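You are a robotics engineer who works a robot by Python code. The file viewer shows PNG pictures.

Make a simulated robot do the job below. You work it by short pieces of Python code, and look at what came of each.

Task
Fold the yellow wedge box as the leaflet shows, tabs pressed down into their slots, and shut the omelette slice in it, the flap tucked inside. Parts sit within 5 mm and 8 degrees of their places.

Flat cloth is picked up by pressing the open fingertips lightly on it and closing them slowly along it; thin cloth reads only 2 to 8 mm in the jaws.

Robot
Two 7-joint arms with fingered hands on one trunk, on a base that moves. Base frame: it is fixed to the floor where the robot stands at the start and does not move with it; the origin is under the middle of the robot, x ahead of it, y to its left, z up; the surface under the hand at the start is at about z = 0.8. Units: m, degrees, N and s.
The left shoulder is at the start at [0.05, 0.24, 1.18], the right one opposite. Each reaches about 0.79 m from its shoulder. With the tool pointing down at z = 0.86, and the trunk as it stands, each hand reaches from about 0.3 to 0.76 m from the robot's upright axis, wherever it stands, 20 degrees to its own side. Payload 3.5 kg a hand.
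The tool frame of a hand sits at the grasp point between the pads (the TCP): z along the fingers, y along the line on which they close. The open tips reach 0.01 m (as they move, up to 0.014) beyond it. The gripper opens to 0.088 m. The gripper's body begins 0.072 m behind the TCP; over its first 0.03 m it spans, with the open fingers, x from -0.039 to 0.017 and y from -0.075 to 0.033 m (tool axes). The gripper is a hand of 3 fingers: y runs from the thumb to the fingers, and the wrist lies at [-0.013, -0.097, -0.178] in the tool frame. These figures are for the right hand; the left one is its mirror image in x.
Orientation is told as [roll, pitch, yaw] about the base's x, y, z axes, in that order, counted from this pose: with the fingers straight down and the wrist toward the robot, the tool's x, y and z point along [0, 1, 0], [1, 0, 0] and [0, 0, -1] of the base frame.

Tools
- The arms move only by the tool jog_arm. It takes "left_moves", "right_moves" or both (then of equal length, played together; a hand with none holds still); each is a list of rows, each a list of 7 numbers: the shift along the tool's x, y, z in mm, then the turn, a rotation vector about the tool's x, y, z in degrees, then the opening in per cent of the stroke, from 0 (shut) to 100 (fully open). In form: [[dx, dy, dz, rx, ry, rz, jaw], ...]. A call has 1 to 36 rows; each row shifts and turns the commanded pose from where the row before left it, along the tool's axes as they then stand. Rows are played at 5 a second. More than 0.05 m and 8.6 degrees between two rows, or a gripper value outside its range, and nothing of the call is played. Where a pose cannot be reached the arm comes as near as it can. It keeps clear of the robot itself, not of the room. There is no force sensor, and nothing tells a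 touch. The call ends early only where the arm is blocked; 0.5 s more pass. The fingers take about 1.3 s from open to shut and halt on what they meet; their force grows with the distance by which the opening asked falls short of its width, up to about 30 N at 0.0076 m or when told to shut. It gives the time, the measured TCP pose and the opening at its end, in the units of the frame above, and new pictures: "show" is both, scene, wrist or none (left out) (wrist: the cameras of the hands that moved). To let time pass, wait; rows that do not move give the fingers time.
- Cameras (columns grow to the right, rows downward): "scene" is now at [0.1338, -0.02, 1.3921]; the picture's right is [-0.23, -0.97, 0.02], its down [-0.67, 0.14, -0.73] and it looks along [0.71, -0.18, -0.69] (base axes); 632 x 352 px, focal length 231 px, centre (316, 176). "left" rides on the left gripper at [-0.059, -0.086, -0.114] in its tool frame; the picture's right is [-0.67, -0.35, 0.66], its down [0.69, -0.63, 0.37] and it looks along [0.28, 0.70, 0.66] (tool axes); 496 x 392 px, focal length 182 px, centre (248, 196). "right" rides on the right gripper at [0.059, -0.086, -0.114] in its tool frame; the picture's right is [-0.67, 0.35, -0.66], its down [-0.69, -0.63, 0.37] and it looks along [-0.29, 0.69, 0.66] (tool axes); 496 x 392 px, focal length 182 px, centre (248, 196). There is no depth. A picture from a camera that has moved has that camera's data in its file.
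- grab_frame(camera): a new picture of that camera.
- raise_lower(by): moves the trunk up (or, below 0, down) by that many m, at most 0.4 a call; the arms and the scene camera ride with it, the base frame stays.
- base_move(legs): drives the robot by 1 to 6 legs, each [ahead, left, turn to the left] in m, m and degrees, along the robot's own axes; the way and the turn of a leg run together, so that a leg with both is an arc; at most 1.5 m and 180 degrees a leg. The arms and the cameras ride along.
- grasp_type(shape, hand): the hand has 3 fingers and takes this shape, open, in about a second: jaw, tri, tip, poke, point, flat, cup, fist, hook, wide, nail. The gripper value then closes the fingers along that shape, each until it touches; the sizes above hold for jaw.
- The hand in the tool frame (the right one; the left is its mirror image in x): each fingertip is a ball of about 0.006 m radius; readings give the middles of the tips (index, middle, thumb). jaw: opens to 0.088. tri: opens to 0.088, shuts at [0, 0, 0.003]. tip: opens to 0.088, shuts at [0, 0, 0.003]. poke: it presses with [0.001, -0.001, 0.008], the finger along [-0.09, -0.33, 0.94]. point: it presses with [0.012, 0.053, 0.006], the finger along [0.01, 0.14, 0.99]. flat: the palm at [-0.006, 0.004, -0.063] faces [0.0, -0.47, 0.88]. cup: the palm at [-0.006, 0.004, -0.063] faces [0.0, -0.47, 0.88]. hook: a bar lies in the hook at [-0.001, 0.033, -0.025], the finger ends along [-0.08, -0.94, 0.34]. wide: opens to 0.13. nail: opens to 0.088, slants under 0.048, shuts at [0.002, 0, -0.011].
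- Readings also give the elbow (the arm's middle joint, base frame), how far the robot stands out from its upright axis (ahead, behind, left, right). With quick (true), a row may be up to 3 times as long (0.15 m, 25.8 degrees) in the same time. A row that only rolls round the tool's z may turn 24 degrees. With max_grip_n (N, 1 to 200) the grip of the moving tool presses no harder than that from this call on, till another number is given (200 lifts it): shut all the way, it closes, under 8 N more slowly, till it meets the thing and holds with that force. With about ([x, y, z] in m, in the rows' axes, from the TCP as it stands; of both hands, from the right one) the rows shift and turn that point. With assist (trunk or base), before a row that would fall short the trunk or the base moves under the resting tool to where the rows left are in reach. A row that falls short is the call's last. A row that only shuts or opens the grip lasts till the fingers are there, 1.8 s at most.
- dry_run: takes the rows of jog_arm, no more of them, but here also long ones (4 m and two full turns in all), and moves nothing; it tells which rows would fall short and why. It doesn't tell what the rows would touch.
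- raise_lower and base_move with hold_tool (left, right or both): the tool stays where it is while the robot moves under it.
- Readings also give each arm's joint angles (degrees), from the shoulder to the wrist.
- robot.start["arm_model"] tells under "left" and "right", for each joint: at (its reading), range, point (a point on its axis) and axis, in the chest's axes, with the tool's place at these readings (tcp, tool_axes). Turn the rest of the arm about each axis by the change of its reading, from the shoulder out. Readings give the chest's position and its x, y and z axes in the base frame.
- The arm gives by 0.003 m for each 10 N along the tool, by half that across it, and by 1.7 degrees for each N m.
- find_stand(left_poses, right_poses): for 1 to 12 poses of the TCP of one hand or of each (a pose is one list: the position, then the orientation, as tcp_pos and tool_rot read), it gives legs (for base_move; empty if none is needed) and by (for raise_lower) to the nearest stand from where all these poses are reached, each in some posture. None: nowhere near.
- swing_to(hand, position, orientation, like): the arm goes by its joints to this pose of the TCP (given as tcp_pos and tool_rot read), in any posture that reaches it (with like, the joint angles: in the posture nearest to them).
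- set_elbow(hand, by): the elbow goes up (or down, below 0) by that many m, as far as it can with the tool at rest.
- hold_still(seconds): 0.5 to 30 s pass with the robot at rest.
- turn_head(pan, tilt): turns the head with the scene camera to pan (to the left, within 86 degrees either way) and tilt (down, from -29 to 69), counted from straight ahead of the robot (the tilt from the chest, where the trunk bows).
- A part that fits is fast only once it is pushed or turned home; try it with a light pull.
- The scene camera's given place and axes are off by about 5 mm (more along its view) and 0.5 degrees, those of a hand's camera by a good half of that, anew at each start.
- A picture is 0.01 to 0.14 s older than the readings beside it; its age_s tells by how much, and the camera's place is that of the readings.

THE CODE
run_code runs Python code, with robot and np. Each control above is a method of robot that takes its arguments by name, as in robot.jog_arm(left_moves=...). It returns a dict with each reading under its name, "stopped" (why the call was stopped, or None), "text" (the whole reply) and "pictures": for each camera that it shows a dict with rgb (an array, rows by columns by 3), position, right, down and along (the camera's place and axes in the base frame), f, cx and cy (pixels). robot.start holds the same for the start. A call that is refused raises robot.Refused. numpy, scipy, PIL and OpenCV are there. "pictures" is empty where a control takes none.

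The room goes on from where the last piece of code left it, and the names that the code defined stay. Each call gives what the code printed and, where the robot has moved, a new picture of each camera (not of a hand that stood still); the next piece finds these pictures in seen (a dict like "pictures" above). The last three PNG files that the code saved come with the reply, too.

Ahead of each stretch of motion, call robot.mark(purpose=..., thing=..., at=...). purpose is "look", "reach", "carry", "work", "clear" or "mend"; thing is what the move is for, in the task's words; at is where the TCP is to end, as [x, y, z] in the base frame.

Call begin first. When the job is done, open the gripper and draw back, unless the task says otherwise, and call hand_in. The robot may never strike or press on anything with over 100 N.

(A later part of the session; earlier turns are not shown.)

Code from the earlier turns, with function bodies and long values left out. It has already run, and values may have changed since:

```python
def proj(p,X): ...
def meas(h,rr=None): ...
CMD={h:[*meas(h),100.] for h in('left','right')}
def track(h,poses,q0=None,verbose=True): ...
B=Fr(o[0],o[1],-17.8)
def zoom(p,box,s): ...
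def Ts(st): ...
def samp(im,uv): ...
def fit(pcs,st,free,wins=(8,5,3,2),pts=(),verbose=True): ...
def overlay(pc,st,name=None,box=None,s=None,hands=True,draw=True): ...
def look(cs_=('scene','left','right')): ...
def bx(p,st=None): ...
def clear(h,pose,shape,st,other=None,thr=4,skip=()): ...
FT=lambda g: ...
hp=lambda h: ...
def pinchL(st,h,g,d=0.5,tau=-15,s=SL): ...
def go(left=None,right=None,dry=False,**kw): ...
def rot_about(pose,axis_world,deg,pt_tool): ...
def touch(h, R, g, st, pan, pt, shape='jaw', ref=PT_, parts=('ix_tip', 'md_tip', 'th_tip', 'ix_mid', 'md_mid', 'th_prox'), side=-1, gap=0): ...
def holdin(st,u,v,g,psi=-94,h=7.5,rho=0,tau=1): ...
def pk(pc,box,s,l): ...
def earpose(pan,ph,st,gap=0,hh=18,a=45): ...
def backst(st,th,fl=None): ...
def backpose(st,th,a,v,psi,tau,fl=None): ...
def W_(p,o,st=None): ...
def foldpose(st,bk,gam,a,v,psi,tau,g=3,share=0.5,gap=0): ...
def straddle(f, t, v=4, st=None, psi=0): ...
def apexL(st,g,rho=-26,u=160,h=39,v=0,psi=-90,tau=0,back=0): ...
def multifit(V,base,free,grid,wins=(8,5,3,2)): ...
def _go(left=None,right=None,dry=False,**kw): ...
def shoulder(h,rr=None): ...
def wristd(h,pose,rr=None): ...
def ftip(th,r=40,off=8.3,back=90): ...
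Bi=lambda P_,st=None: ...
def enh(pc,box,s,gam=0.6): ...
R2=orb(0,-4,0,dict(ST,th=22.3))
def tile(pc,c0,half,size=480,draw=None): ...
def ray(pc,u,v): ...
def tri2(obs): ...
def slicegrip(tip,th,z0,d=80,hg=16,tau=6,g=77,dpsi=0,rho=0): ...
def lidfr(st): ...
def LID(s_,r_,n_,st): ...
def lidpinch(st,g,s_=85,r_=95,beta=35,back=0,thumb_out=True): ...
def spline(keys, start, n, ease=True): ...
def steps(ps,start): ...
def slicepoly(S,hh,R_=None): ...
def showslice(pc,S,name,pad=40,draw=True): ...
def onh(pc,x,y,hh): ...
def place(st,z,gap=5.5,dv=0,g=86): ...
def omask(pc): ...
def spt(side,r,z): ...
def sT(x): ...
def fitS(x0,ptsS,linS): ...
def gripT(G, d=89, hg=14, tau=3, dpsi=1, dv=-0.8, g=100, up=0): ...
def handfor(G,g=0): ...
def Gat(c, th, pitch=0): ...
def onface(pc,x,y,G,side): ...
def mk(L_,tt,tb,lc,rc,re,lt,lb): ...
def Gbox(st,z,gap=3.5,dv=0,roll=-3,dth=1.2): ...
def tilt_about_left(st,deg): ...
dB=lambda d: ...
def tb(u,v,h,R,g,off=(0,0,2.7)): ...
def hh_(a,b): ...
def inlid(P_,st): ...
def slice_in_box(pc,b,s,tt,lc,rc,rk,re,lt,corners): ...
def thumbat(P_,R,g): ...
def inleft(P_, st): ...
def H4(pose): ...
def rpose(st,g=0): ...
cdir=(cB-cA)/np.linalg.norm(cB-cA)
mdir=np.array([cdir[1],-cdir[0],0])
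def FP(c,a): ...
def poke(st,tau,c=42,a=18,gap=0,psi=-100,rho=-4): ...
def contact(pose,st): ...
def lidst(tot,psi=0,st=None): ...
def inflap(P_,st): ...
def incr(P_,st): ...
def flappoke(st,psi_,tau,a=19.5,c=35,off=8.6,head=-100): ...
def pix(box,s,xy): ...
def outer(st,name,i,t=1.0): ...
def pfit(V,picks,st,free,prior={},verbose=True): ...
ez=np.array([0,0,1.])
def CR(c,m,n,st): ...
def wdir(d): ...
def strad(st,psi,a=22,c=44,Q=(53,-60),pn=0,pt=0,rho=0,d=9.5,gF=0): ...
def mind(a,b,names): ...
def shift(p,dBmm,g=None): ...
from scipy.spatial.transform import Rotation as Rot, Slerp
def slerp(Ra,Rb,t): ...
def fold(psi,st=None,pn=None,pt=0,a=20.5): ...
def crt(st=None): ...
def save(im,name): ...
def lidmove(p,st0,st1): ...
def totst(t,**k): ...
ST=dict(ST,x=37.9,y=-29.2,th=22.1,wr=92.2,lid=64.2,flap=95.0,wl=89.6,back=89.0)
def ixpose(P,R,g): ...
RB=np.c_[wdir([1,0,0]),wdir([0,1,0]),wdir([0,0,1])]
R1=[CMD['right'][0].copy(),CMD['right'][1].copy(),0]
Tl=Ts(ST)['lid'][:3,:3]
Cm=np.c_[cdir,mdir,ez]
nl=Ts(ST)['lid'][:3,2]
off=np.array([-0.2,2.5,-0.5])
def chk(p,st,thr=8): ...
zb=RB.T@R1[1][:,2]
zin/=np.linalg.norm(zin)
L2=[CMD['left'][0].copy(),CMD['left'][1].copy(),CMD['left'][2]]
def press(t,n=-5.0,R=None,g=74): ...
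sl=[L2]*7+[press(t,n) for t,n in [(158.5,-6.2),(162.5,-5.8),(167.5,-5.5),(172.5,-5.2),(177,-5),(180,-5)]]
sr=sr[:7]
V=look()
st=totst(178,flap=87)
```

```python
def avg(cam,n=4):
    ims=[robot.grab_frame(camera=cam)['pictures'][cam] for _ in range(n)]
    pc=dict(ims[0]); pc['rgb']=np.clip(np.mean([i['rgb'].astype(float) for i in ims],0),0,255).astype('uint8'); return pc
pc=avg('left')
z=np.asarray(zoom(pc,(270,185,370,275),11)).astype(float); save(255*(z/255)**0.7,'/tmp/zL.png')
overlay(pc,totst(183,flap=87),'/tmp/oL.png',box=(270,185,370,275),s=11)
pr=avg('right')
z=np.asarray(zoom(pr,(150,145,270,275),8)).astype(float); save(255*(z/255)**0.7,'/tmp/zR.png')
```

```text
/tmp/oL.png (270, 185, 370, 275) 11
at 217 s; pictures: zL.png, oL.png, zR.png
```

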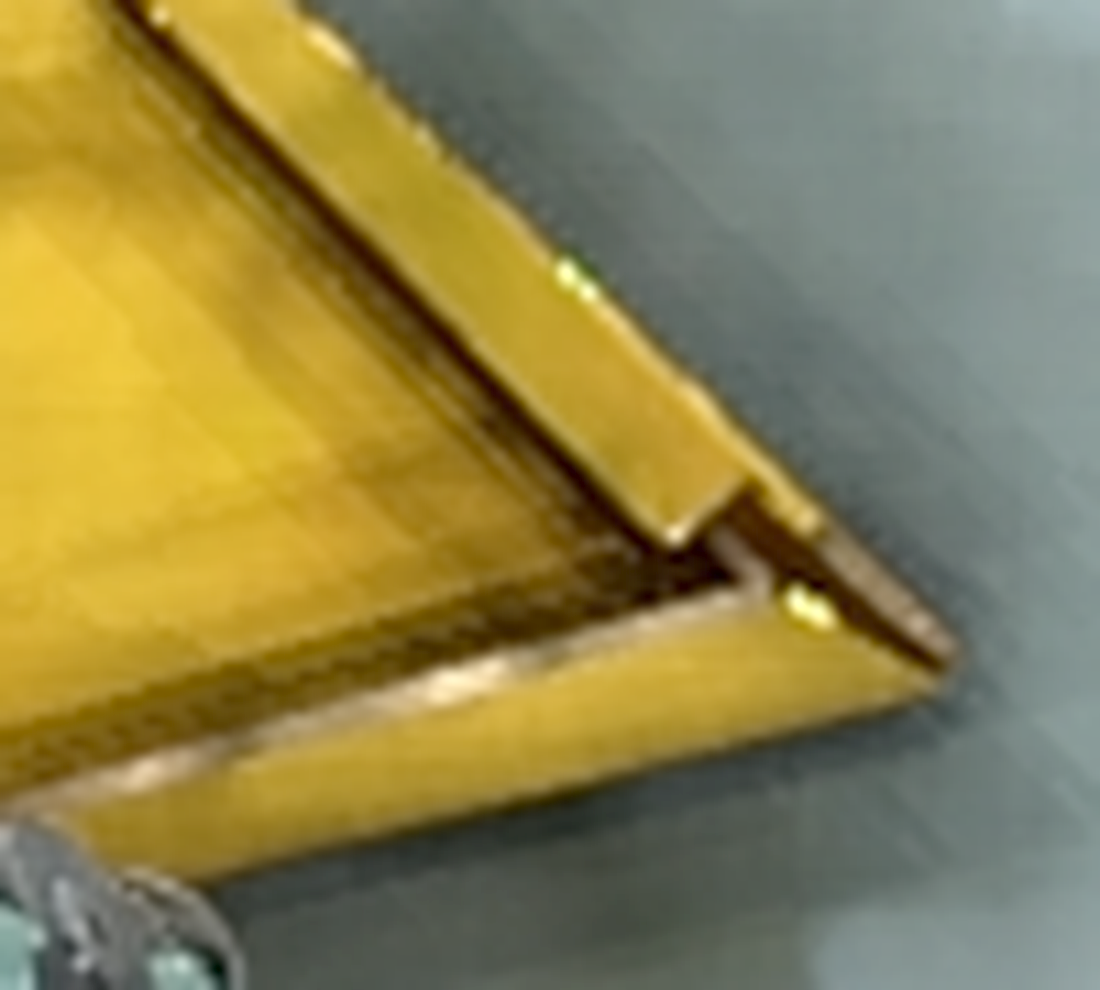

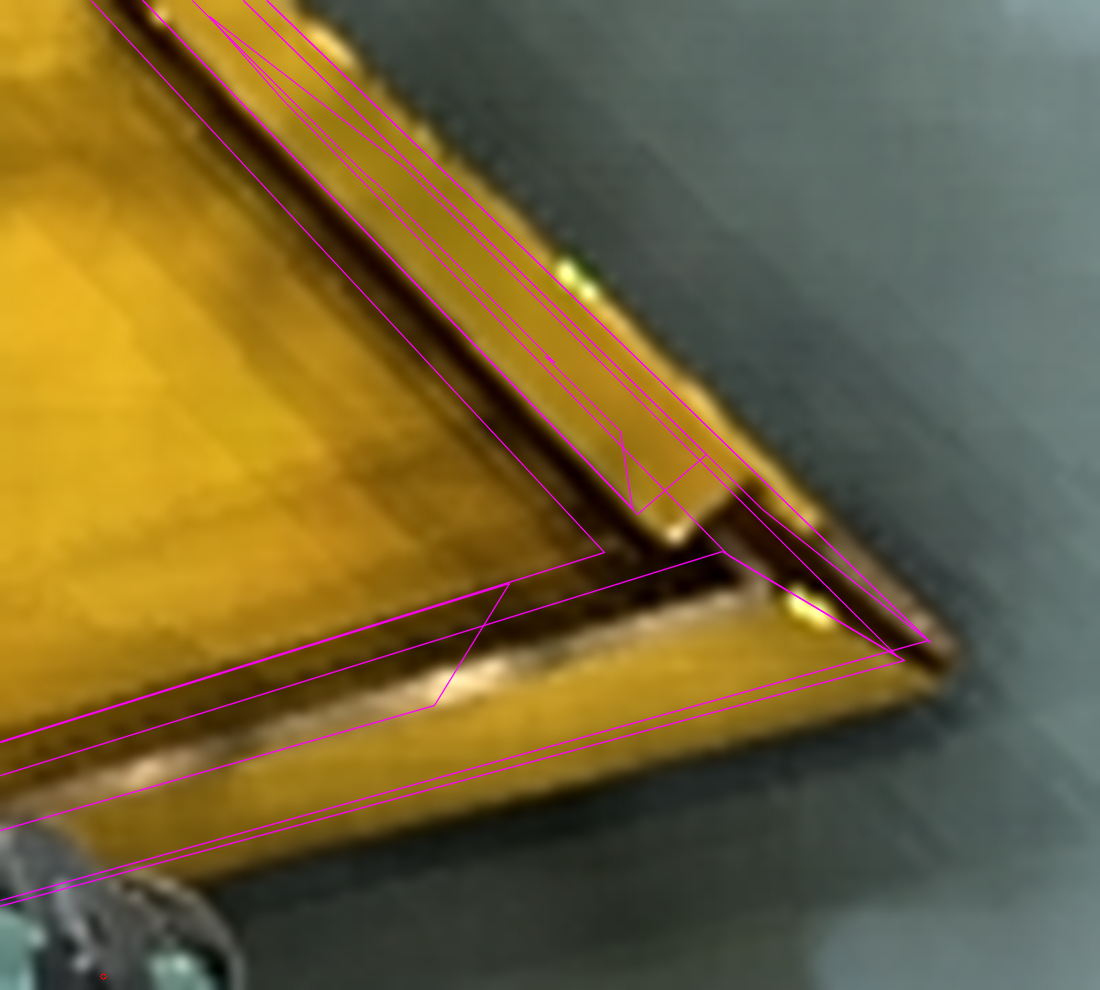

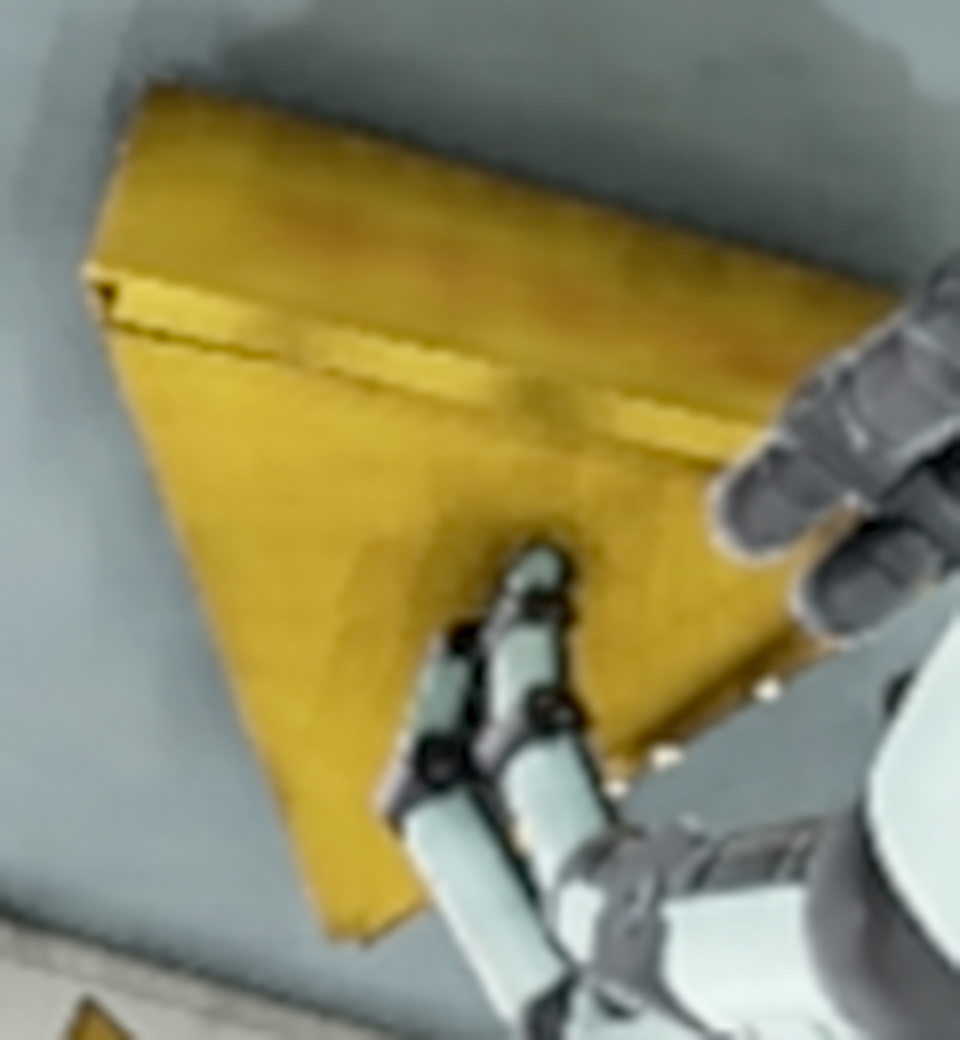

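```python
L3=[CMD['left'][0].copy(),CMD['left'][1].copy(),CMD['left'][2]]
seq=[shift(L3,[0,0,z]) for z in (2,5,10,18,28,36)]
robot.mark(purpose='clear',thing='the lid',at=[float(v) for v in seq[-1][0]])
r=go(left=seq)
V=look()
st=totst(180,flap=87)
overlay(V['left'],st,'/tmp/oL.png'); 
pc=avg('left'); z=np.asarray(zoom(pc,(165,135,365,305),5)).astype(float); save(255*(z/255)**0.8,'/tmp/zL.png')
pr=avg('right')
z=np.asarray(zoom(pr,(150,145,280,285),7)).astype(float); save(255*(z/255)**0.7,'/tmp/zR.png')
```

```text
t 219.0 stopped None
left tcp [65.  25.8 98.9] err [-1.   1.5 -0.4] rot err [-1.   0.3  0. ] open 0.0641 q [62.9, 27.5, -56.3, 95.1, 85.5, -78.7, 22.3]
   tips [[73.0, -12.6, 92.7], [85.3, -7.1, 93.4], [51.4, 62.8, 99.4]] tool [[-0.0049, 0.0392, 0.0035], [0.0085, 0.038, 0.0027], [-0.0007, -0.0394, 0.0023]]
right tcp [  6.2 -48.7 135.1] err [0.2 0.3 0.1] rot err [ 0.3 -0.1  0.2] open 0.0343 q [53.0, 57.4, -67.5, 143.1, 54.8, -91.6, -49.3]
   tips [[1.4, -45.0, 112.4], [0.8, -32.2, 117.3], [16.3, -56.1, 156.6]] tool [[0.0049, 0.0228, 0.0031], [-0.0088, 0.0231, 0.0025], [-0.0009, -0.0248, 0.0018]]
/tmp/oL.png (172, 125, 384, 308) 5
at 219 s; pictures: scene, left, oL.png, zL.png, zR.png
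```

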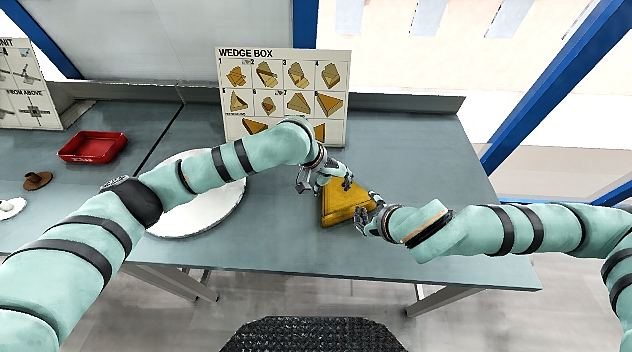

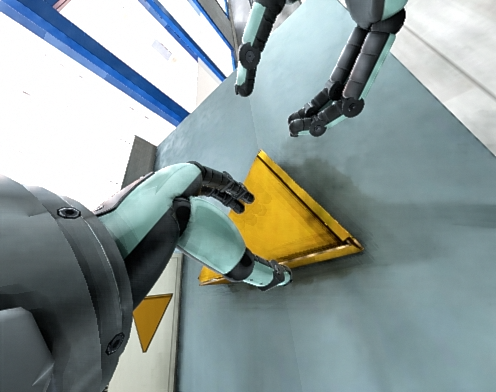

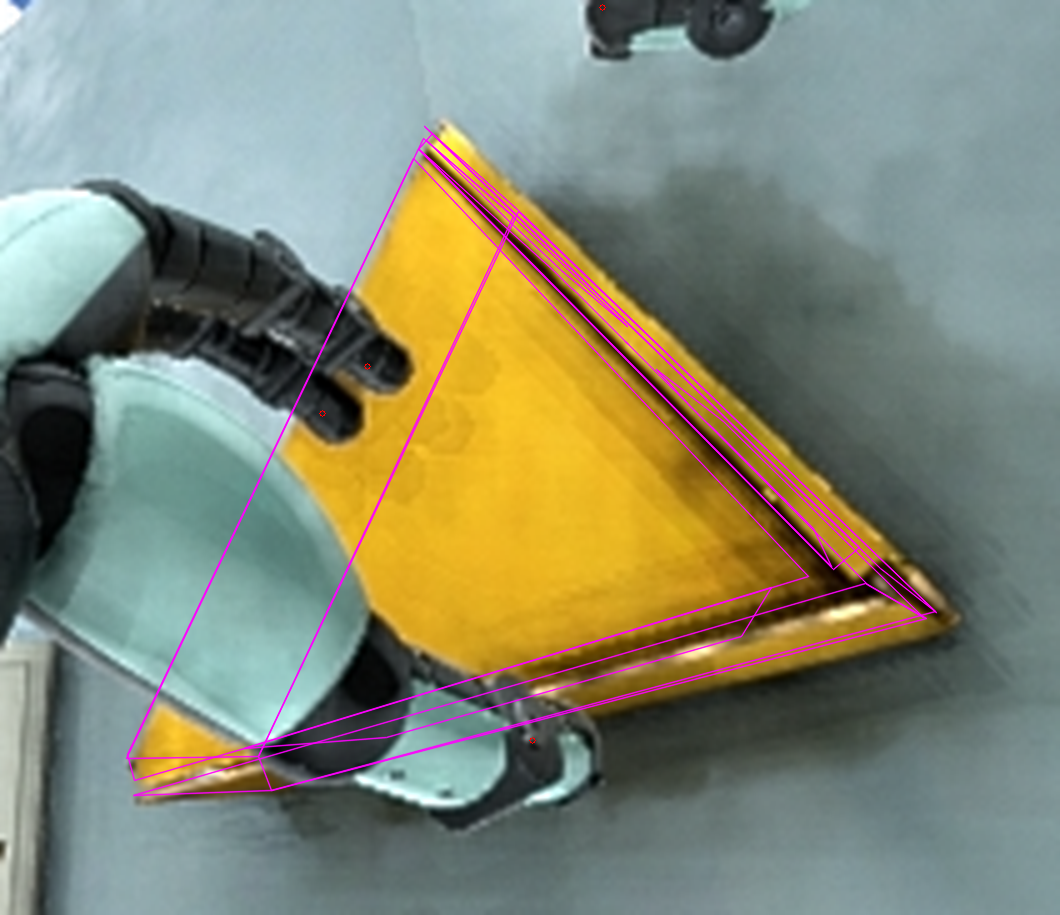

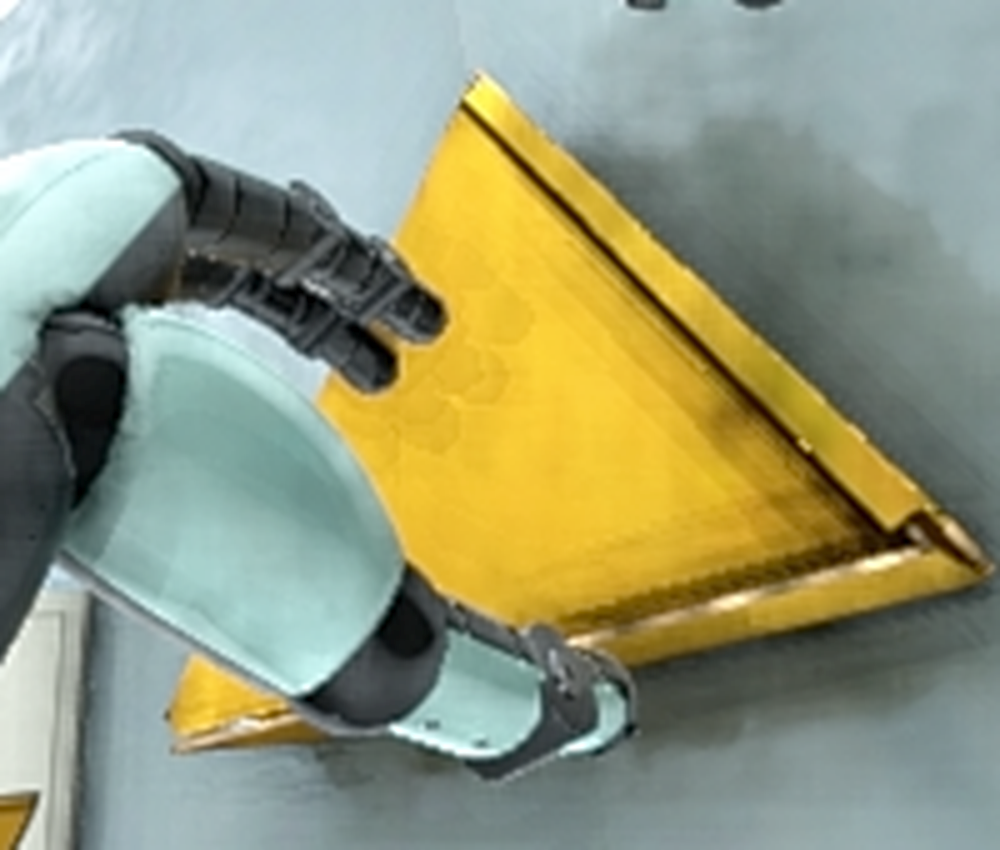

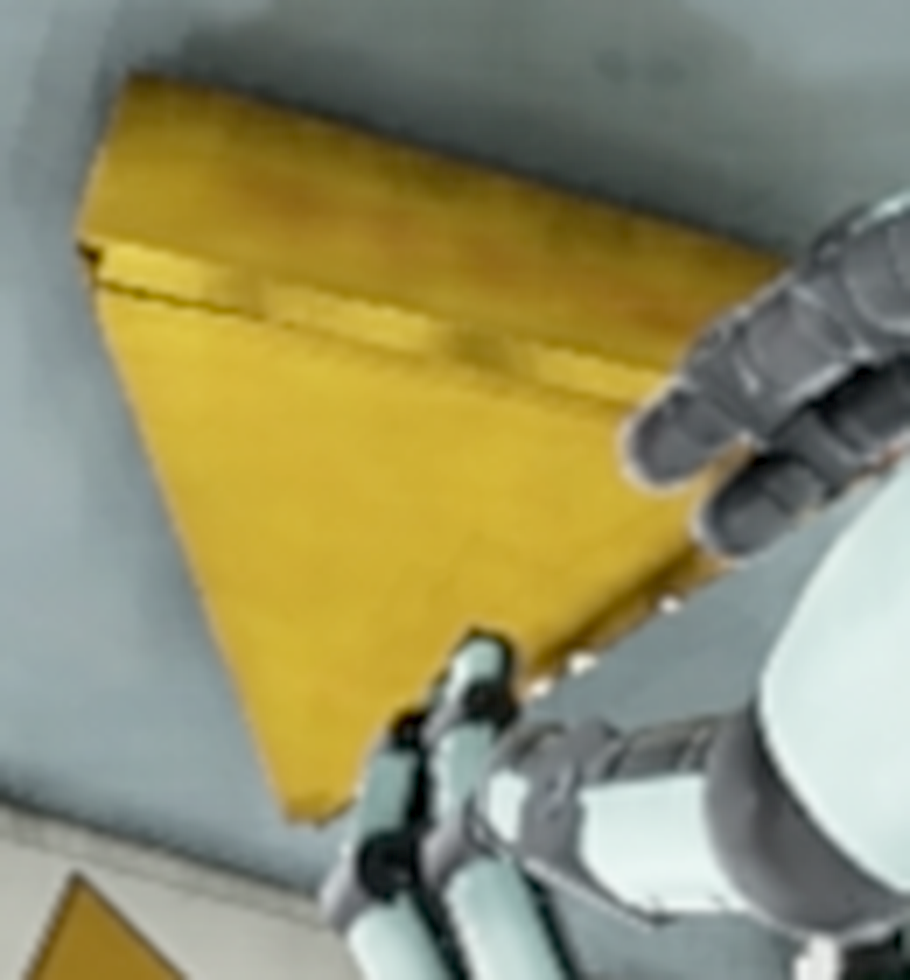

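```python
import cv2
from scipy.ndimage import map_coordinates
pL=avg('left',8); pR=avg('right',8); pS=avg('scene',6)
def rect(pc,st,h,ur=(-15,190),vr=(-95,95),s=5):
    us=np.arange(ur[0],ur[1],1/s); vs=np.arange(vr[1],vr[0],-1/s)
    U,Vv=np.meshgrid(us[::-1],vs,indexing='ij')
    o=B.w(bx(np.array([0,0,h],float),st)); eu=B.w(bx(np.array([1,0,h],float),st))-o; ev=B.w(bx(np.array([0,1,h],float),st))-o
    X=o+U[...,None]*eu+Vv[...,None]*ev-pc['position']
    zz=X@pc['along']; x=pc['f']*(X@pc['right'])/zz+pc['cx']; y=pc['f']*(X@pc['down'])/zz+pc['cy']
    return cv2.remap(pc['rgb'],(x-0.5).astype('float32'),(y-0.5).astype('float32'),cv2.INTER_CUBIC)
for n,pc in [('L',pL),('R',pR),('S',pS)]:
    print(n,Bi(B.l(pc['position']),ST).round(1))
    im=rect(pc,ST,53); save(255*(im/255.)**0.75,f'/tmp/r{n}.png')
```

```text
L [ -8.6 121.7 219.2]
R [-145.6  -67.   222.3]
S [-241.   202.4  579.4]
at 219 s; pictures: rL.png, rR.png, rS.png
```

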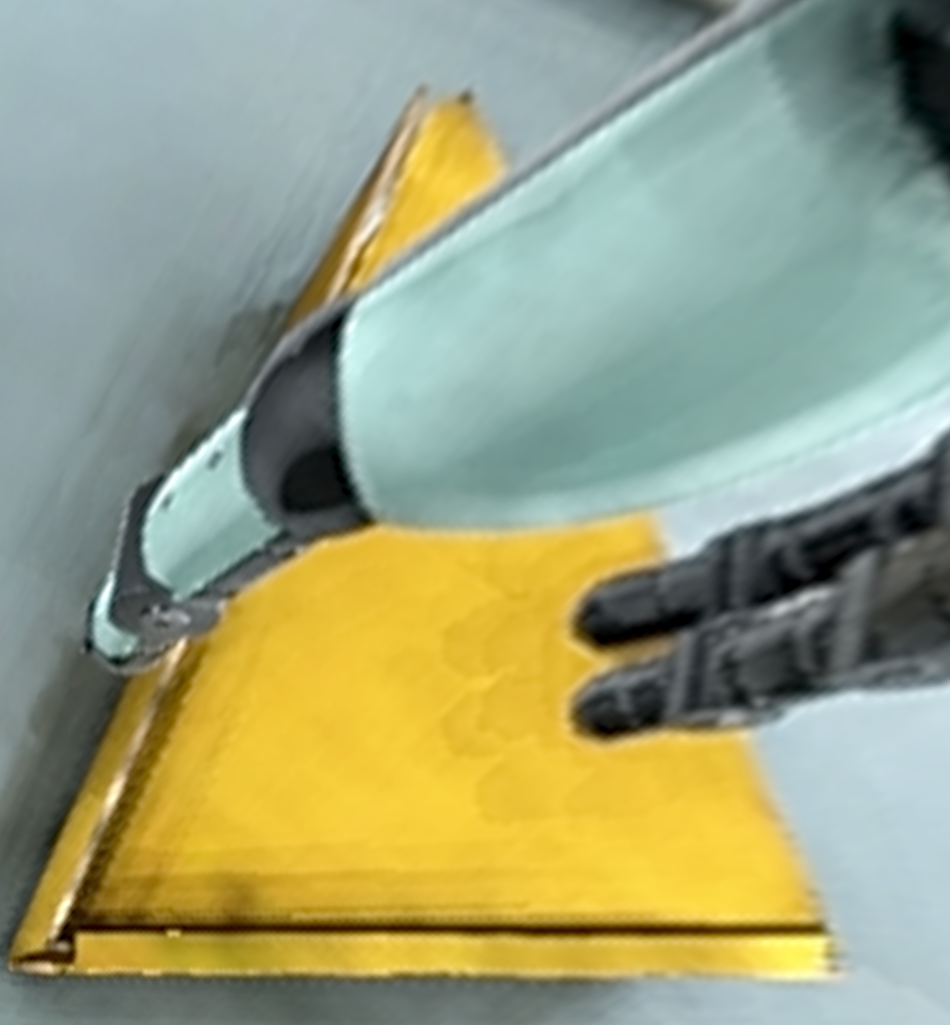

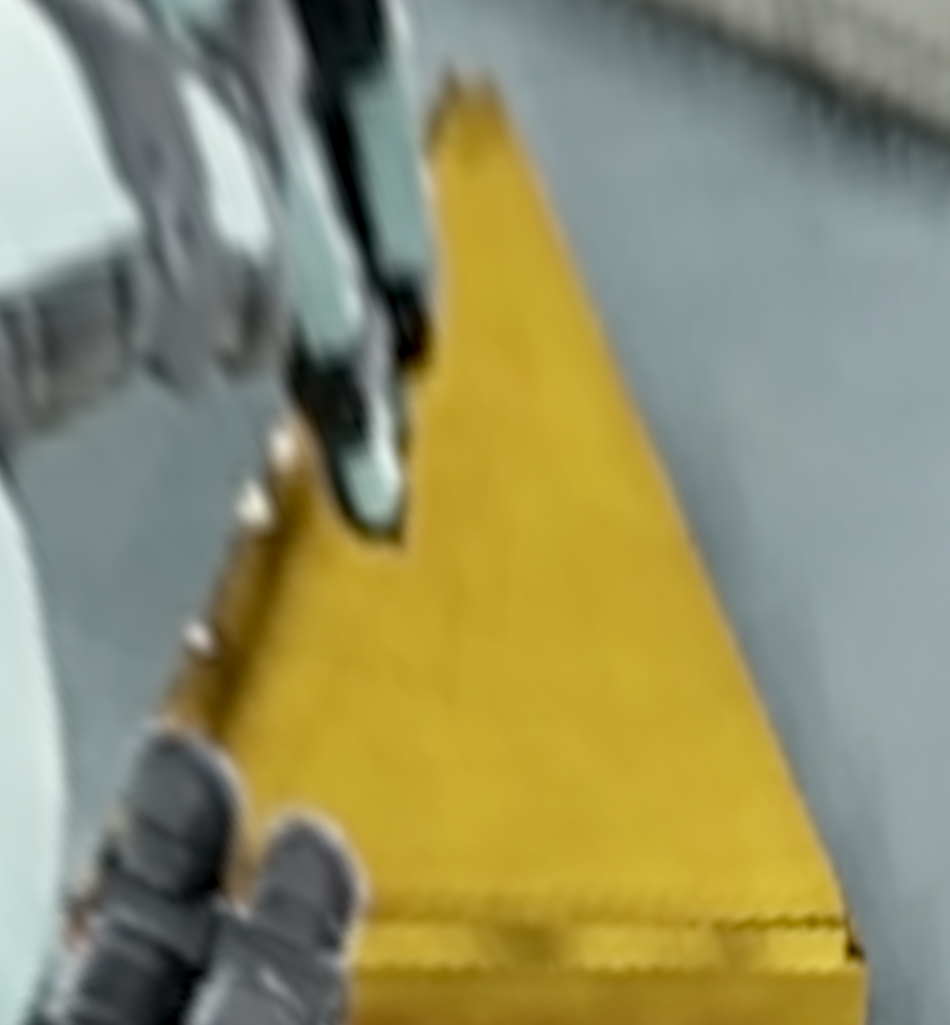

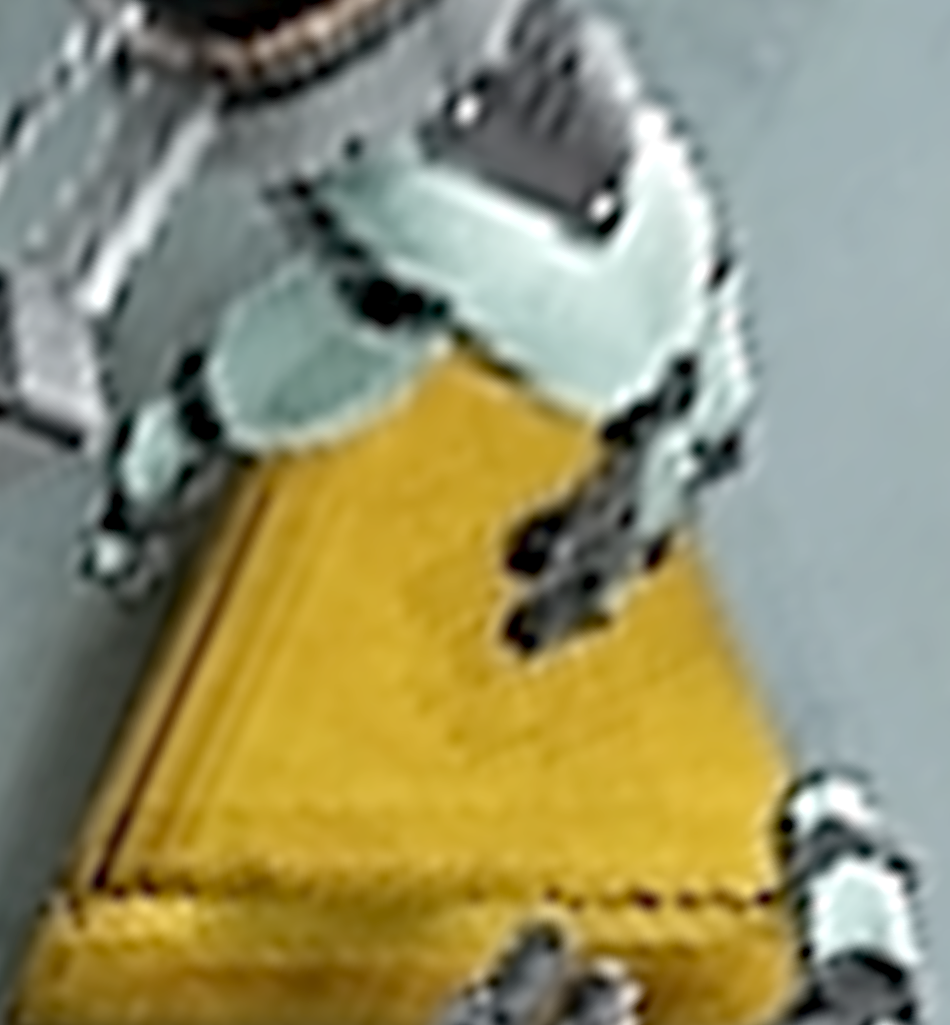

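```python
import matplotlib
matplotlib.use('Agg')
import matplotlib.pyplot as plt
sa,ca=np.sin(np.radians(23.2)),np.cos(np.radians(23.2))
def samp(pc,Pbox,st):
    o=B.w(bx(np.zeros(3),st)); E=np.array([B.w(bx(e,st))-o for e in np.eye(3)])
    X=o+Pbox@E-pc['position']; zz=X@pc['along']
    x=pc['f']*(X@pc['right'])/zz+pc['cx']; y=pc['f']*(X@pc['down'])/zz+pc['cy']
    return np.stack([map_coordinates(pc['rgb'][...,k].astype(float),[y-0.5,x-0.5],order=3) for k in range(3)],-1)
def wallstrip(pc,st,h=52,w=(-14,24),l=(-5,200),s=6):
    ws=np.arange(w[0],w[1],1/s); ls=np.arange(l[0],l[1],1/s)
    Lg,Wg=np.meshgrid(ls,ws)
    P=np.stack([Lg*ca-Wg*sa,80.3-Lg*sa-Wg*ca,np.full_like(Lg,h)],-1)
    return ls,ws,samp(pc,P,st)
fig,ax=plt.subplots(3,1,figsize=(15,11))
for a,pc in zip(ax,[pL,pR,pS]):
    ls,ws,im=wallstrip(pc,ST); a.imshow(np.clip(im/255,0,1)**0.75,extent=[ls[0],ls[-1],ws[-1],ws[0]],aspect=1.4); a.set_yticks(range(-14,24,2)); a.grid(alpha=0.15)
plt.tight_layout(); plt.savefig('/tmp/ws.png',dpi=90); plt.close()
fig,ax=plt.subplots(2,1,figsize=(14,10))
for a,pc,Ls in zip(ax,[pL,pR],[[20,35,50,160,175],[52,65,78,90]]):
    ls,ws,im=wallstrip(pc,ST)
    for l in Ls:
        m=abs(ls-l)<6; a.plot(ws,im[:,m,0].mean(1),label=str(l)); a.plot(ws,im[:,m,2].mean(1),':',color=a.lines[-1].get_color())
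    a.legend(); a.set_xticks(range(-14,24,1)); a.grid()
plt.tight_layout(); plt.savefig('/tmp/wp.png',dpi=90); plt.close()
```

```text
Traceback (most recent call last):
  File "code170", line 1, in <module>
    import matplotlib
ModuleNotFoundError: No module named 'matplotlib'
at 219 s; pictures: none, as the robot has not moved
```

```python
sa,ca=np.sin(np.radians(23.2)),np.cos(np.radians(23.2))
def samp(pc,Pbox,st):
    o=B.w(bx(np.zeros(3),st)); E=np.array([B.w(bx(e,st))-o for e in np.eye(3)])
    X=o+Pbox@E-pc['position']; zz=X@pc['along']
    x=pc['f']*(X@pc['right'])/zz+pc['cx']; y=pc['f']*(X@pc['down'])/zz+pc['cy']
    return np.stack([map_coordinates(pc['rgb'][...,k].astype(float),[y-0.5,x-0.5],order=3) for k in range(3)],-1)
def wallstrip(pc,st,h=52,w=(-12,22),l=(-5,200),sw=10,sl=6):
    ws=np.arange(w[0],w[1],1/sw); ls=np.arange(l[0],l[1],1/sl)
    Lg,Wg=np.meshgrid(ls,ws)
    P=np.stack([Lg*ca-Wg*sa,80.3-Lg*sa-Wg*ca,np.full_like(Lg,h)],-1)
    return ls,ws,samp(pc,P,st)
def stripimg(pcs,st,name):
    out=[]
    for pc in pcs:
        ls,ws,im=wallstrip(pc,st); im=np.ascontiguousarray((255*np.clip(im/255,0,1)**0.75).astype('uint8'))
        for w in range(-10,22,2):
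            y=int((w-ws[0])*10); cv2.putText(im,str(w),(0,y+4),0,0.4,(255,0,255),1)
            for l in range(20,200,20): x=int((l-ls[0])*6); cv2.line(im,(x-3,y),(x+3,y),(255,0,255),1)
        for l in range(20,200,20): cv2.putText(im,str(l),(int((l-ls[0])*6)-10,12),0,0.4,(255,0,255),1)
        out.append(im)
    save(np.vstack(out),name)
stripimg([pL,pR,pS],ST,'/tmp/ws.png')
for pc,Ls in zip([pL,pR],[[20,35,50,160,175],[52,65,78,90]]):
    ls,ws,im=wallstrip(pc,ST)
    print('w  ',np.round(ws[::10],0).astype(int).tolist())
    for l in Ls:
        m=abs(ls-l)<5; print(l,'R',im[::10,m,0].mean(1).round().astype(int).tolist()); print(l,'B',im[::10,m,2].mean(1).round().astype(int).tolist())
```

```text
w   [-12, -11, -10, -9, -8, -7, -6, -5, -4, -3, -2, -1, 0, 1, 2, 3, 4, 5, 6, 7, 8, 9, 10, 11, 12, 13, 14, 15, 16, 17, 18, 19, 20, 21]
20 R [30, 106, 154, 167, 177, 185, 181, 165, 126, 61, 55, 70, 97, 141, 146, 148, 153, 162, 163, 164, 159, 151, 153, 164, 176, 177, 176, 174, 173, 170, 165, 161, 156, 152]
20 B [3, 28, 34, 29, 30, 40, 60, 78, 59, 3, 3, 2, 6, 24, 17, 14, 15, 19, 18, 19, 17, 12, 12, 17, 23, 21, 20, 20, 20, 19, 18, 18, 18, 19]
35 R [38, 70, 111, 125, 131, 140, 167, 212, 185, 88, 76, 87, 104, 153, 170, 170, 181, 198, 206, 209, 205, 206, 206, 210, 211, 219, 221, 222, 223, 225, 226, 228, 228, 228]
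35 B [25, 21, 23, 18, 16, 23, 60, 125, 107, 14, 3, 3, 1, 26, 26, 18, 21, 29, 31, 31, 27, 28, 26, 27, 25, 30, 29, 29, 29, 29, 30, 31, 31, 30]
50 R [32, 53, 94, 106, 112, 124, 131, 136, 125, 82, 88, 90, 102, 141, 178, 190, 199, 206, 211, 215, 217, 216, 212, 214, 223, 231, 231, 234, 235, 236, 236, 237, 237, 237]
50 B [19, 13, 21, 14, 12, 20, 35, 57, 56, 10, 8, 2, 0, 14, 28, 26, 27, 29, 29, 31, 32, 31, 27, 27, 32, 36, 33, 34, 34, 34, 34, 35, 35, 35]
160 R [126, 122, 119, 125, 124, 96, 87, 118, 177, 211, 217, 183, 201, 204, 217, 229, 227, 225, 224, 209, 190, 172, 160, 151, 147, 145, 151, 154, 151, 149, 145, 143, 142, 143]
160 B [153, 148, 145, 144, 122, 60, 23, 41, 109, 164, 175, 109, 75, 40, 34, 42, 43, 52, 72, 87, 101, 118, 138, 155, 168, 175, 186, 191, 190, 189, 187, 185, 185, 186]
175 R [135, 135, 135, 134, 134, 140, 120, 98, 172, 210, 150, 173, 236, 241, 238, 241, 228, 222, 229, 236, 234, 233, 235, 235, 233, 235, 232, 220, 202, 178, 156, 139, 142, 142]
175 B [163, 163, 163, 163, 162, 160, 119, 66, 114, 140, 69, 62, 84, 58, 44, 47, 35, 30, 37, 42, 39, 39, 41, 41, 44, 57, 73, 92, 110, 125, 136, 144, 161, 168]
w   [-12, -11, -10, -9, -8, -7, -6, -5, -4, -3, -2, -1, 0, 1, 2, 3, 4, 5, 6, 7, 8, 9, 10, 11, 12, 13, 14, 15, 16, 17, 18, 19, 20, 21]
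52 R [100, 99, 99, 99, 100, 103, 106, 107, 108, 110, 112, 111, 108, 103, 99, 96, 93, 88, 83, 79, 79, 87, 100, 114, 126, 135, 142, 149, 155, 160, 164, 167, 170, 171]
52 B [118, 118, 117, 116, 115, 114, 110, 103, 93, 83, 74, 65, 57, 50, 46, 45, 43, 41, 36, 31, 28, 29, 32, 36, 37, 35, 32, 29, 27, 26, 25, 25, 25, 25]
65 R [92, 92, 92, 93, 95, 99, 104, 111, 116, 117, 112, 99, 83, 71, 63, 60, 57, 55, 55, 59, 68, 82, 98, 113, 127, 139, 151, 160, 167, 172, 175, 177, 177, 178]
65 B [109, 109, 108, 108, 107, 107, 106, 105, 103, 95, 81, 61, 39, 22, 11, 6, 2, 0, 0, 0, 0, 2, 7, 12, 16, 20, 23, 26, 27, 28, 27, 27, 26, 25]
78 R [88, 88, 89, 89, 90, 91, 92, 90, 85, 81, 81, 86, 91, 93, 91, 87, 81, 76, 73, 75, 85, 98, 112, 125, 136, 145, 152, 158, 163, 166, 169, 170, 171, 172]
78 B [106, 106, 106, 106, 105, 104, 99, 90, 74, 58, 44, 36, 31, 25, 18, 11, 5, 1, 0, 0, 1, 5, 12, 16, 19, 21, 23, 24, 24, 25, 25, 24, 24, 23]
90 R [89, 89, 89, 90, 91, 93, 96, 98, 98, 98, 98, 95, 90, 80, 69, 60, 55, 56, 64, 78, 95, 112, 125, 136, 145, 151, 156, 161, 166, 170, 174, 176, 177, 178]
90 B [107, 107, 107, 107, 106, 104, 101, 94, 85, 74, 63, 52, 40, 26, 12, 3, -1, -1, 0, 2, 7, 13, 18, 20, 21, 21, 21, 22, 23, 24, 25, 26, 26, 26]
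at 219 s; pictures: ws.png
```

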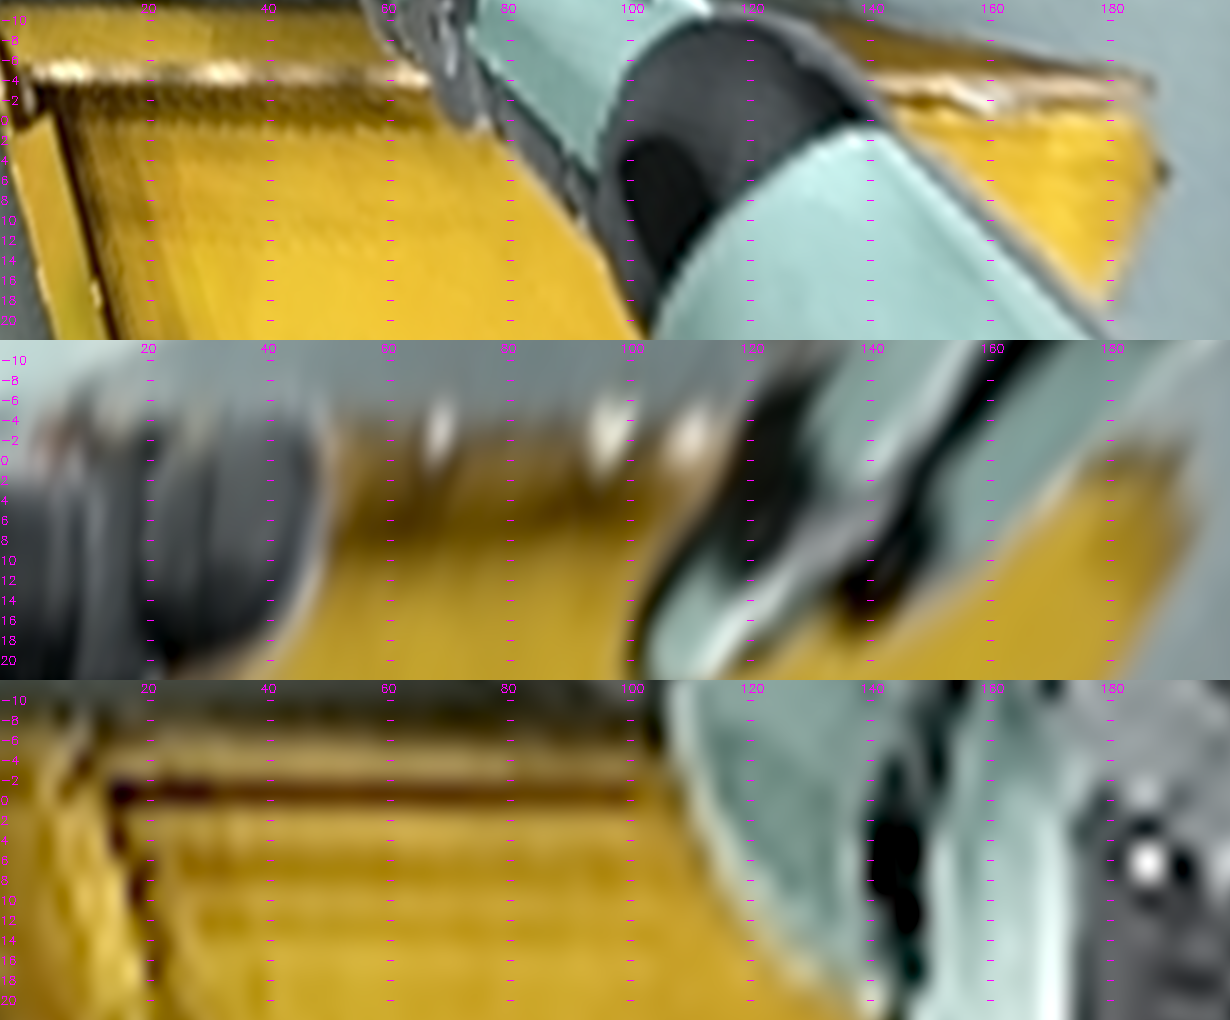

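```python
robot.hold_still(seconds=15)
pR2=avg('right',8); pL2=avg('left',8)
def edge(pc,st,Ls,wr=(4,16)):
    ls,ws,im=wallstrip(pc,st); out=[]
    for l in Ls:
        m=abs(ls-l)<5; pr_=im[:,m,0].mean(1); k=(ws>wr[0])&(ws<wr[1]); p=pr_[k]; w=ws[k]
        i0=p.argmin(); lo=p[i0]; hi=p[-1]; j=i0+np.argmax(p[i0:]>(lo+hi)/2); out.append(round(float(w[j]),1))
    return out
print(edge(pR,ST,[56,65,78,90,100],(2,17)),edge(pR2,ST,[56,65,78,90,100],(2,17)))
print(edge(pL,ST,[20,35,50,60],(-3,4)),edge(pL2,ST,[20,35,50,60],(-3,4)))
```

```text
[11.3, 11.1, 10.6, 9.1, 6.7] [11.3, 10.9, 10.4, 9.1, 6.7]
[0.2, 0.6, 1.0, 1.1] [0.1, 0.6, 1.0, 1.1]
at 234 s; pictures: scene
```

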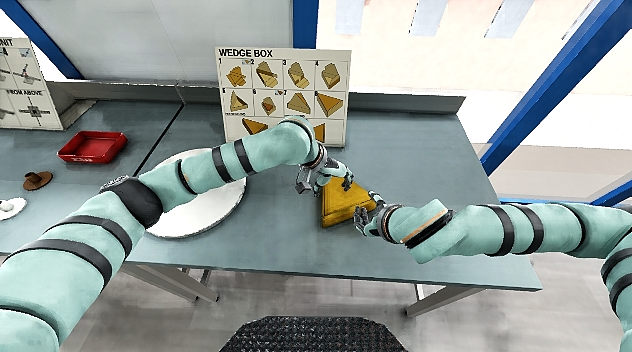

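```python
ST=dict(ST,lid=91.2,flap=86.0)
s11=fit([pL2,pR2],ST,['x','y','th','wr','wl','back'])
print(s11 if isinstance(s11,dict) else s11)
def Rz(a): return Rot.from_rotvec([0,0,np.radians(a)]).as_matrix()
R2=[CMD['right'][0].copy(),CMD['right'][1].copy(),CMD['right'][2]]
def campose(h,p):
    o=np.array([0.059,-0.086,-0.114]); r_=np.array([-0.67,0.35,-0.66]); d_=np.array([-0.69,-0.63,0.37]); a_=np.array([-0.29,0.69,0.66])
    if h=='left':
        o=o*[-1,1,1]; r_=np.array([-0.67,-0.35,0.66]); d_=np.array([0.69,-0.63,0.37]); a_=np.array([0.28,0.70,0.66])
    return dict(position=p[0]+p[1]@o,right=p[1]@r_,down=p[1]@d_,along=p[1]@a_,f=182,cx=248,cy=196)
for q,yaw in [((60,-170,130),25),((70,-160,120),40),((90,-170,120),50),((50,-150,125),30)]:
    p=[B.w(np.array(q,float)),Rz(yaw)@R2[1],60]
    c=campose('right',p)
    print(q,yaw,'cam',Bi(B.l(c['position']),ST).round(0),[np.round(proj(c,B.w(bx(np.array(P_,float),ST)))).tolist() for P_ in [(0,80,52),(90,42,52),(176,0,52),(0,-80,52)]])
    track('right',[[R2[0]*(1-t)+p[0]*t,Rz(yaw*t)@R2[1],60] for t in (0.5,1)])
```

```text
Traceback (most recent call last):
  File "code173", line 2, in <module>
    s11=fit([pL2,pR2],ST,['x','y','th','wr','wl','back'])
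  File "code19", line 72, in fit
    M=[matches(pc,st,win if pc['f']<200 else max(2,win*0.5)) for pc in pcs]
       ~~~~~~~^^^^^^^^^^^^^^^^^^^^^^^^^^^^^^^^^^^^^^^^^^^^^^
  File "code19", line 57, in matches
    m=silmask(pc,st).astype(np.float32);a=samp(m,((uv+n*1.0)*3)[:,None])[:,0];b=samp(m,((uv-n*1.0)*3)[:,None])[:,0]
                                          ~~~~^^^^^^^^^^^^^^^^^^^^^^^^^^
TypeError: samp() missing 1 required positional argument: 'st'
at 234 s; pictures: none, as the robot has not moved
```

```python
samp3=samp
def samp(m,p,st=None):
    if st is not None: return samp3(m,p,st)
    p=np.asarray(p,np.float32)
    return cv2.remap(np.asarray(m,np.float32),np.ascontiguousarray(p[...,0]),np.ascontiguousarray(p[...,1]),cv2.INTER_LINEAR,borderMode=cv2.BORDER_REPLICATE)
def Rz(a): return Rot.from_rotvec([0,0,np.radians(a)]).as_matrix()
R2=[CMD['right'][0].copy(),CMD['right'][1].copy(),CMD['right'][2]]
def campose(h,p):
    o=np.array([0.059,-0.086,-0.114]); r_=np.array([-0.67,0.35,-0.66]); d_=np.array([-0.69,-0.63,0.37]); a_=np.array([-0.29,0.69,0.66])
    if h=='left':
        o=o*[-1,1,1]; r_=np.array([-0.67,-0.35,0.66]); d_=np.array([0.69,-0.63,0.37]); a_=np.array([0.28,0.70,0.66])
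    return dict(position=p[0]+p[1]@o,right=p[1]@r_,down=p[1]@d_,along=p[1]@a_,f=182,cx=248,cy=196)
for q,yaw in [((60,-170,130),25),((70,-160,120),40),((90,-170,120),50),((50,-150,125),30)]:
    p=[B.w(np.array(q,float)),Rz(yaw)@R2[1],60]
    c=campose('right',p)
    print(q,yaw,'cam',Bi(B.l(c['position']),ST).round(0),[np.round(proj(c,B.w(bx(np.array(P_,float),ST)))).tolist() for P_ in [(0,80,52),(90,42,52),(176,0,52),(0,-80,52)]])
    track('right',[[R2[0]*(1-t)+p[0]*t,Rz(yaw*t)@R2[1],60] for t in (0.5,1)])
# right hinge line and strip in the two wrist cameras (plane h=53)
def rstrip(pc,st,h=53,w=(-12,14),l=(-5,200),sw=10,sl=6):
    ws=np.arange(w[0],w[1],1/sw); ls=np.arange(l[0],l[1],1/sl)
    Lg,Wg=np.meshgrid(ls,ws)
    P=np.stack([Lg*ca-Wg*sa,-80.3+Lg*sa+Wg*ca,np.full_like(Lg,h)],-1)
    return ls,ws,samp3(pc,P,st)
for n,pc,Ls in [('L',pL2,[20,35,50,90]),('R',pR2,[20,35,50,90,140]),('S',pS,[50,70])]:
    ls,ws,im=rstrip(pc,ST); o=[]
    for l in Ls:
        m=abs(ls-l)<4; b=im[:,m,2].mean(1)-im[:,m,0].mean(1); thr=(b[:20].mean()+b[-40:].mean())/2; o.append(round(float(ws[np.argmax(b<thr)]),1))
    print(n,'hinge silhouette w',o)
for n,pc in [('L',pL2),('R',pR2)]:
    us=np.arange(-14,16,0.5)
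    for v in (-50,10):
        P=np.stack([np.repeat(us[:,None],11,1),v+np.arange(-5,6)[None]+0*us[:,None],np.full((len(us),11),53.)],-1)
        im=samp3(pc,P,ST).mean(1); print(n,v,[(float(u),int(x)) for u,x in zip(us[::2],im[::2,0])])
```

```text
(60, -170, 130) 25 cam [-106. -240.  221.] [[298.0, 249.0], [250.0, 263.0], [204.0, 275.0], [245.0, 212.0]]
[ 51.  77. -65. 138.  57. -56. -85.] 0.0 [-195. -437.  345.]
[  48.   87.  -63.  125.   89.  -37. -138.] 0.0 [-232. -456.  380.]
(70, -160, 120) 40 cam [ -65. -250.  211.] [[277.0, 261.0], [226.0, 269.0], [172.0, 276.0], [240.0, 214.0]]
[  51.   78.  -66.  134.   63.  -49. -100.] 0.0 [-196. -438.  349.]
[  39.   79.  -49.  115.  111.  -51. -167.] 0.0 [-226. -450.  337.]
(90, -170, 120) 50 cam [ -29. -273.  211.] [[267.0, 267.0], [217.0, 271.0], [161.0, 274.0], [246.0, 219.0]]
[  50.   78.  -63.  130.   73.  -46. -115.] 0.0 [-200. -440.  349.]
[  26.   58.  -18.  103.  117.  -89. -170.] 0.1 [-227. -412.  232.]
(50, -150, 125) 30 cam [ -99. -223.  216.] [[284.0, 252.0], [233.0, 264.0], [183.0, 275.0], [230.0, 208.0]]
[ 51.  76. -66. 138.  57. -56. -87.] 0.0 [-192. -435.  341.]
[  47.   85.  -62.  126.   90.  -38. -142.] 0.0 [-226. -453.  371.]
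L hinge silhouette w [7.7, 7.7, 7.8, 7.8]
R hinge silhouette w [2.2, 2.3, 2.3, 2.2, 2.2]
S hinge silhouette w [2.6, 2.6]
L -50 [(-14.0, 147), (-13.0, 150), (-12.0, 151), (-11.0, 148), (-10.0, 147), (-9.0, 149), (-8.0, 150), (-7.0, 156), (-6.0, 162), (-5.0, 177), (-4.0, 221), (-3.0, 233), (-2.0, 232), (-1.0, 231), (0.0, 233), (1.0, 240), (2.0, 214), (3.0, 107), (4.0, 60), (5.0, 139), (6.0, 224), (7.0, 248), (8.0, 251), (9.0, 251), (10.0, 249), (11.0, 250), (12.0, 249), (13.0, 248), (14.0, 247), (15.0, 247)]
L 10 [(-14.0, 81), (-13.0, 80), (-12.0, 78), (-11.0, 76), (-10.0, 73), (-9.0, 69), (-8.0, 68), (-7.0, 67), (-6.0, 76), (-5.0, 151), (-4.0, 211), (-3.0, 216), (-2.0, 218), (-1.0, 218), (0.0, 219), (1.0, 224), (2.0, 217), (3.0, 123), (4.0, 36), (5.0, 82), (6.0, 133), (7.0, 178), (8.0, 185), (9.0, 195), (10.0, 212), (11.0, 214), (12.0, 220), (13.0, 218), (14.0, 216), (15.0, 217)]
R -50 [(-14.0, 134), (-13.0, 136), (-12.0, 138), (-11.0, 141), (-10.0, 143), (-9.0, 144), (-8.0, 143), (-7.0, 140), (-6.0, 138), (-5.0, 138), (-4.0, 144), (-3.0, 150), (-2.0, 153), (-1.0, 155), (0.0, 156), (1.0, 157), (2.0, 157), (3.0, 155), (4.0, 146), (5.0, 143), (6.0, 163), (7.0, 185), (8.0, 192), (9.0, 193), (10.0, 195), (11.0, 197), (12.0, 199), (13.0, 200), (14.0, 199), (15.0, 198)]
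R 10 [(-14.0, 116), (-13.0, 117), (-12.0, 120), (-11.0, 122), (-10.0, 123), (-9.0, 125), (-8.0, 126), (-7.0, 125), (-6.0, 123), (-5.0, 123), (-4.0, 135), (-3.0, 157), (-2.0, 178), (-1.0, 185), (0.0, 186), (1.0, 185), (2.0, 186), (3.0, 185), (4.0, 179), (5.0, 164), (6.0, 150), (7.0, 147), (8.0, 152), (9.0, 157), (10.0, 162), (11.0, 168), (12.0, 175), (13.0, 182), (14.0, 185), (15.0, 185)]
at 234 s; pictures: none, as the robot has not moved
```

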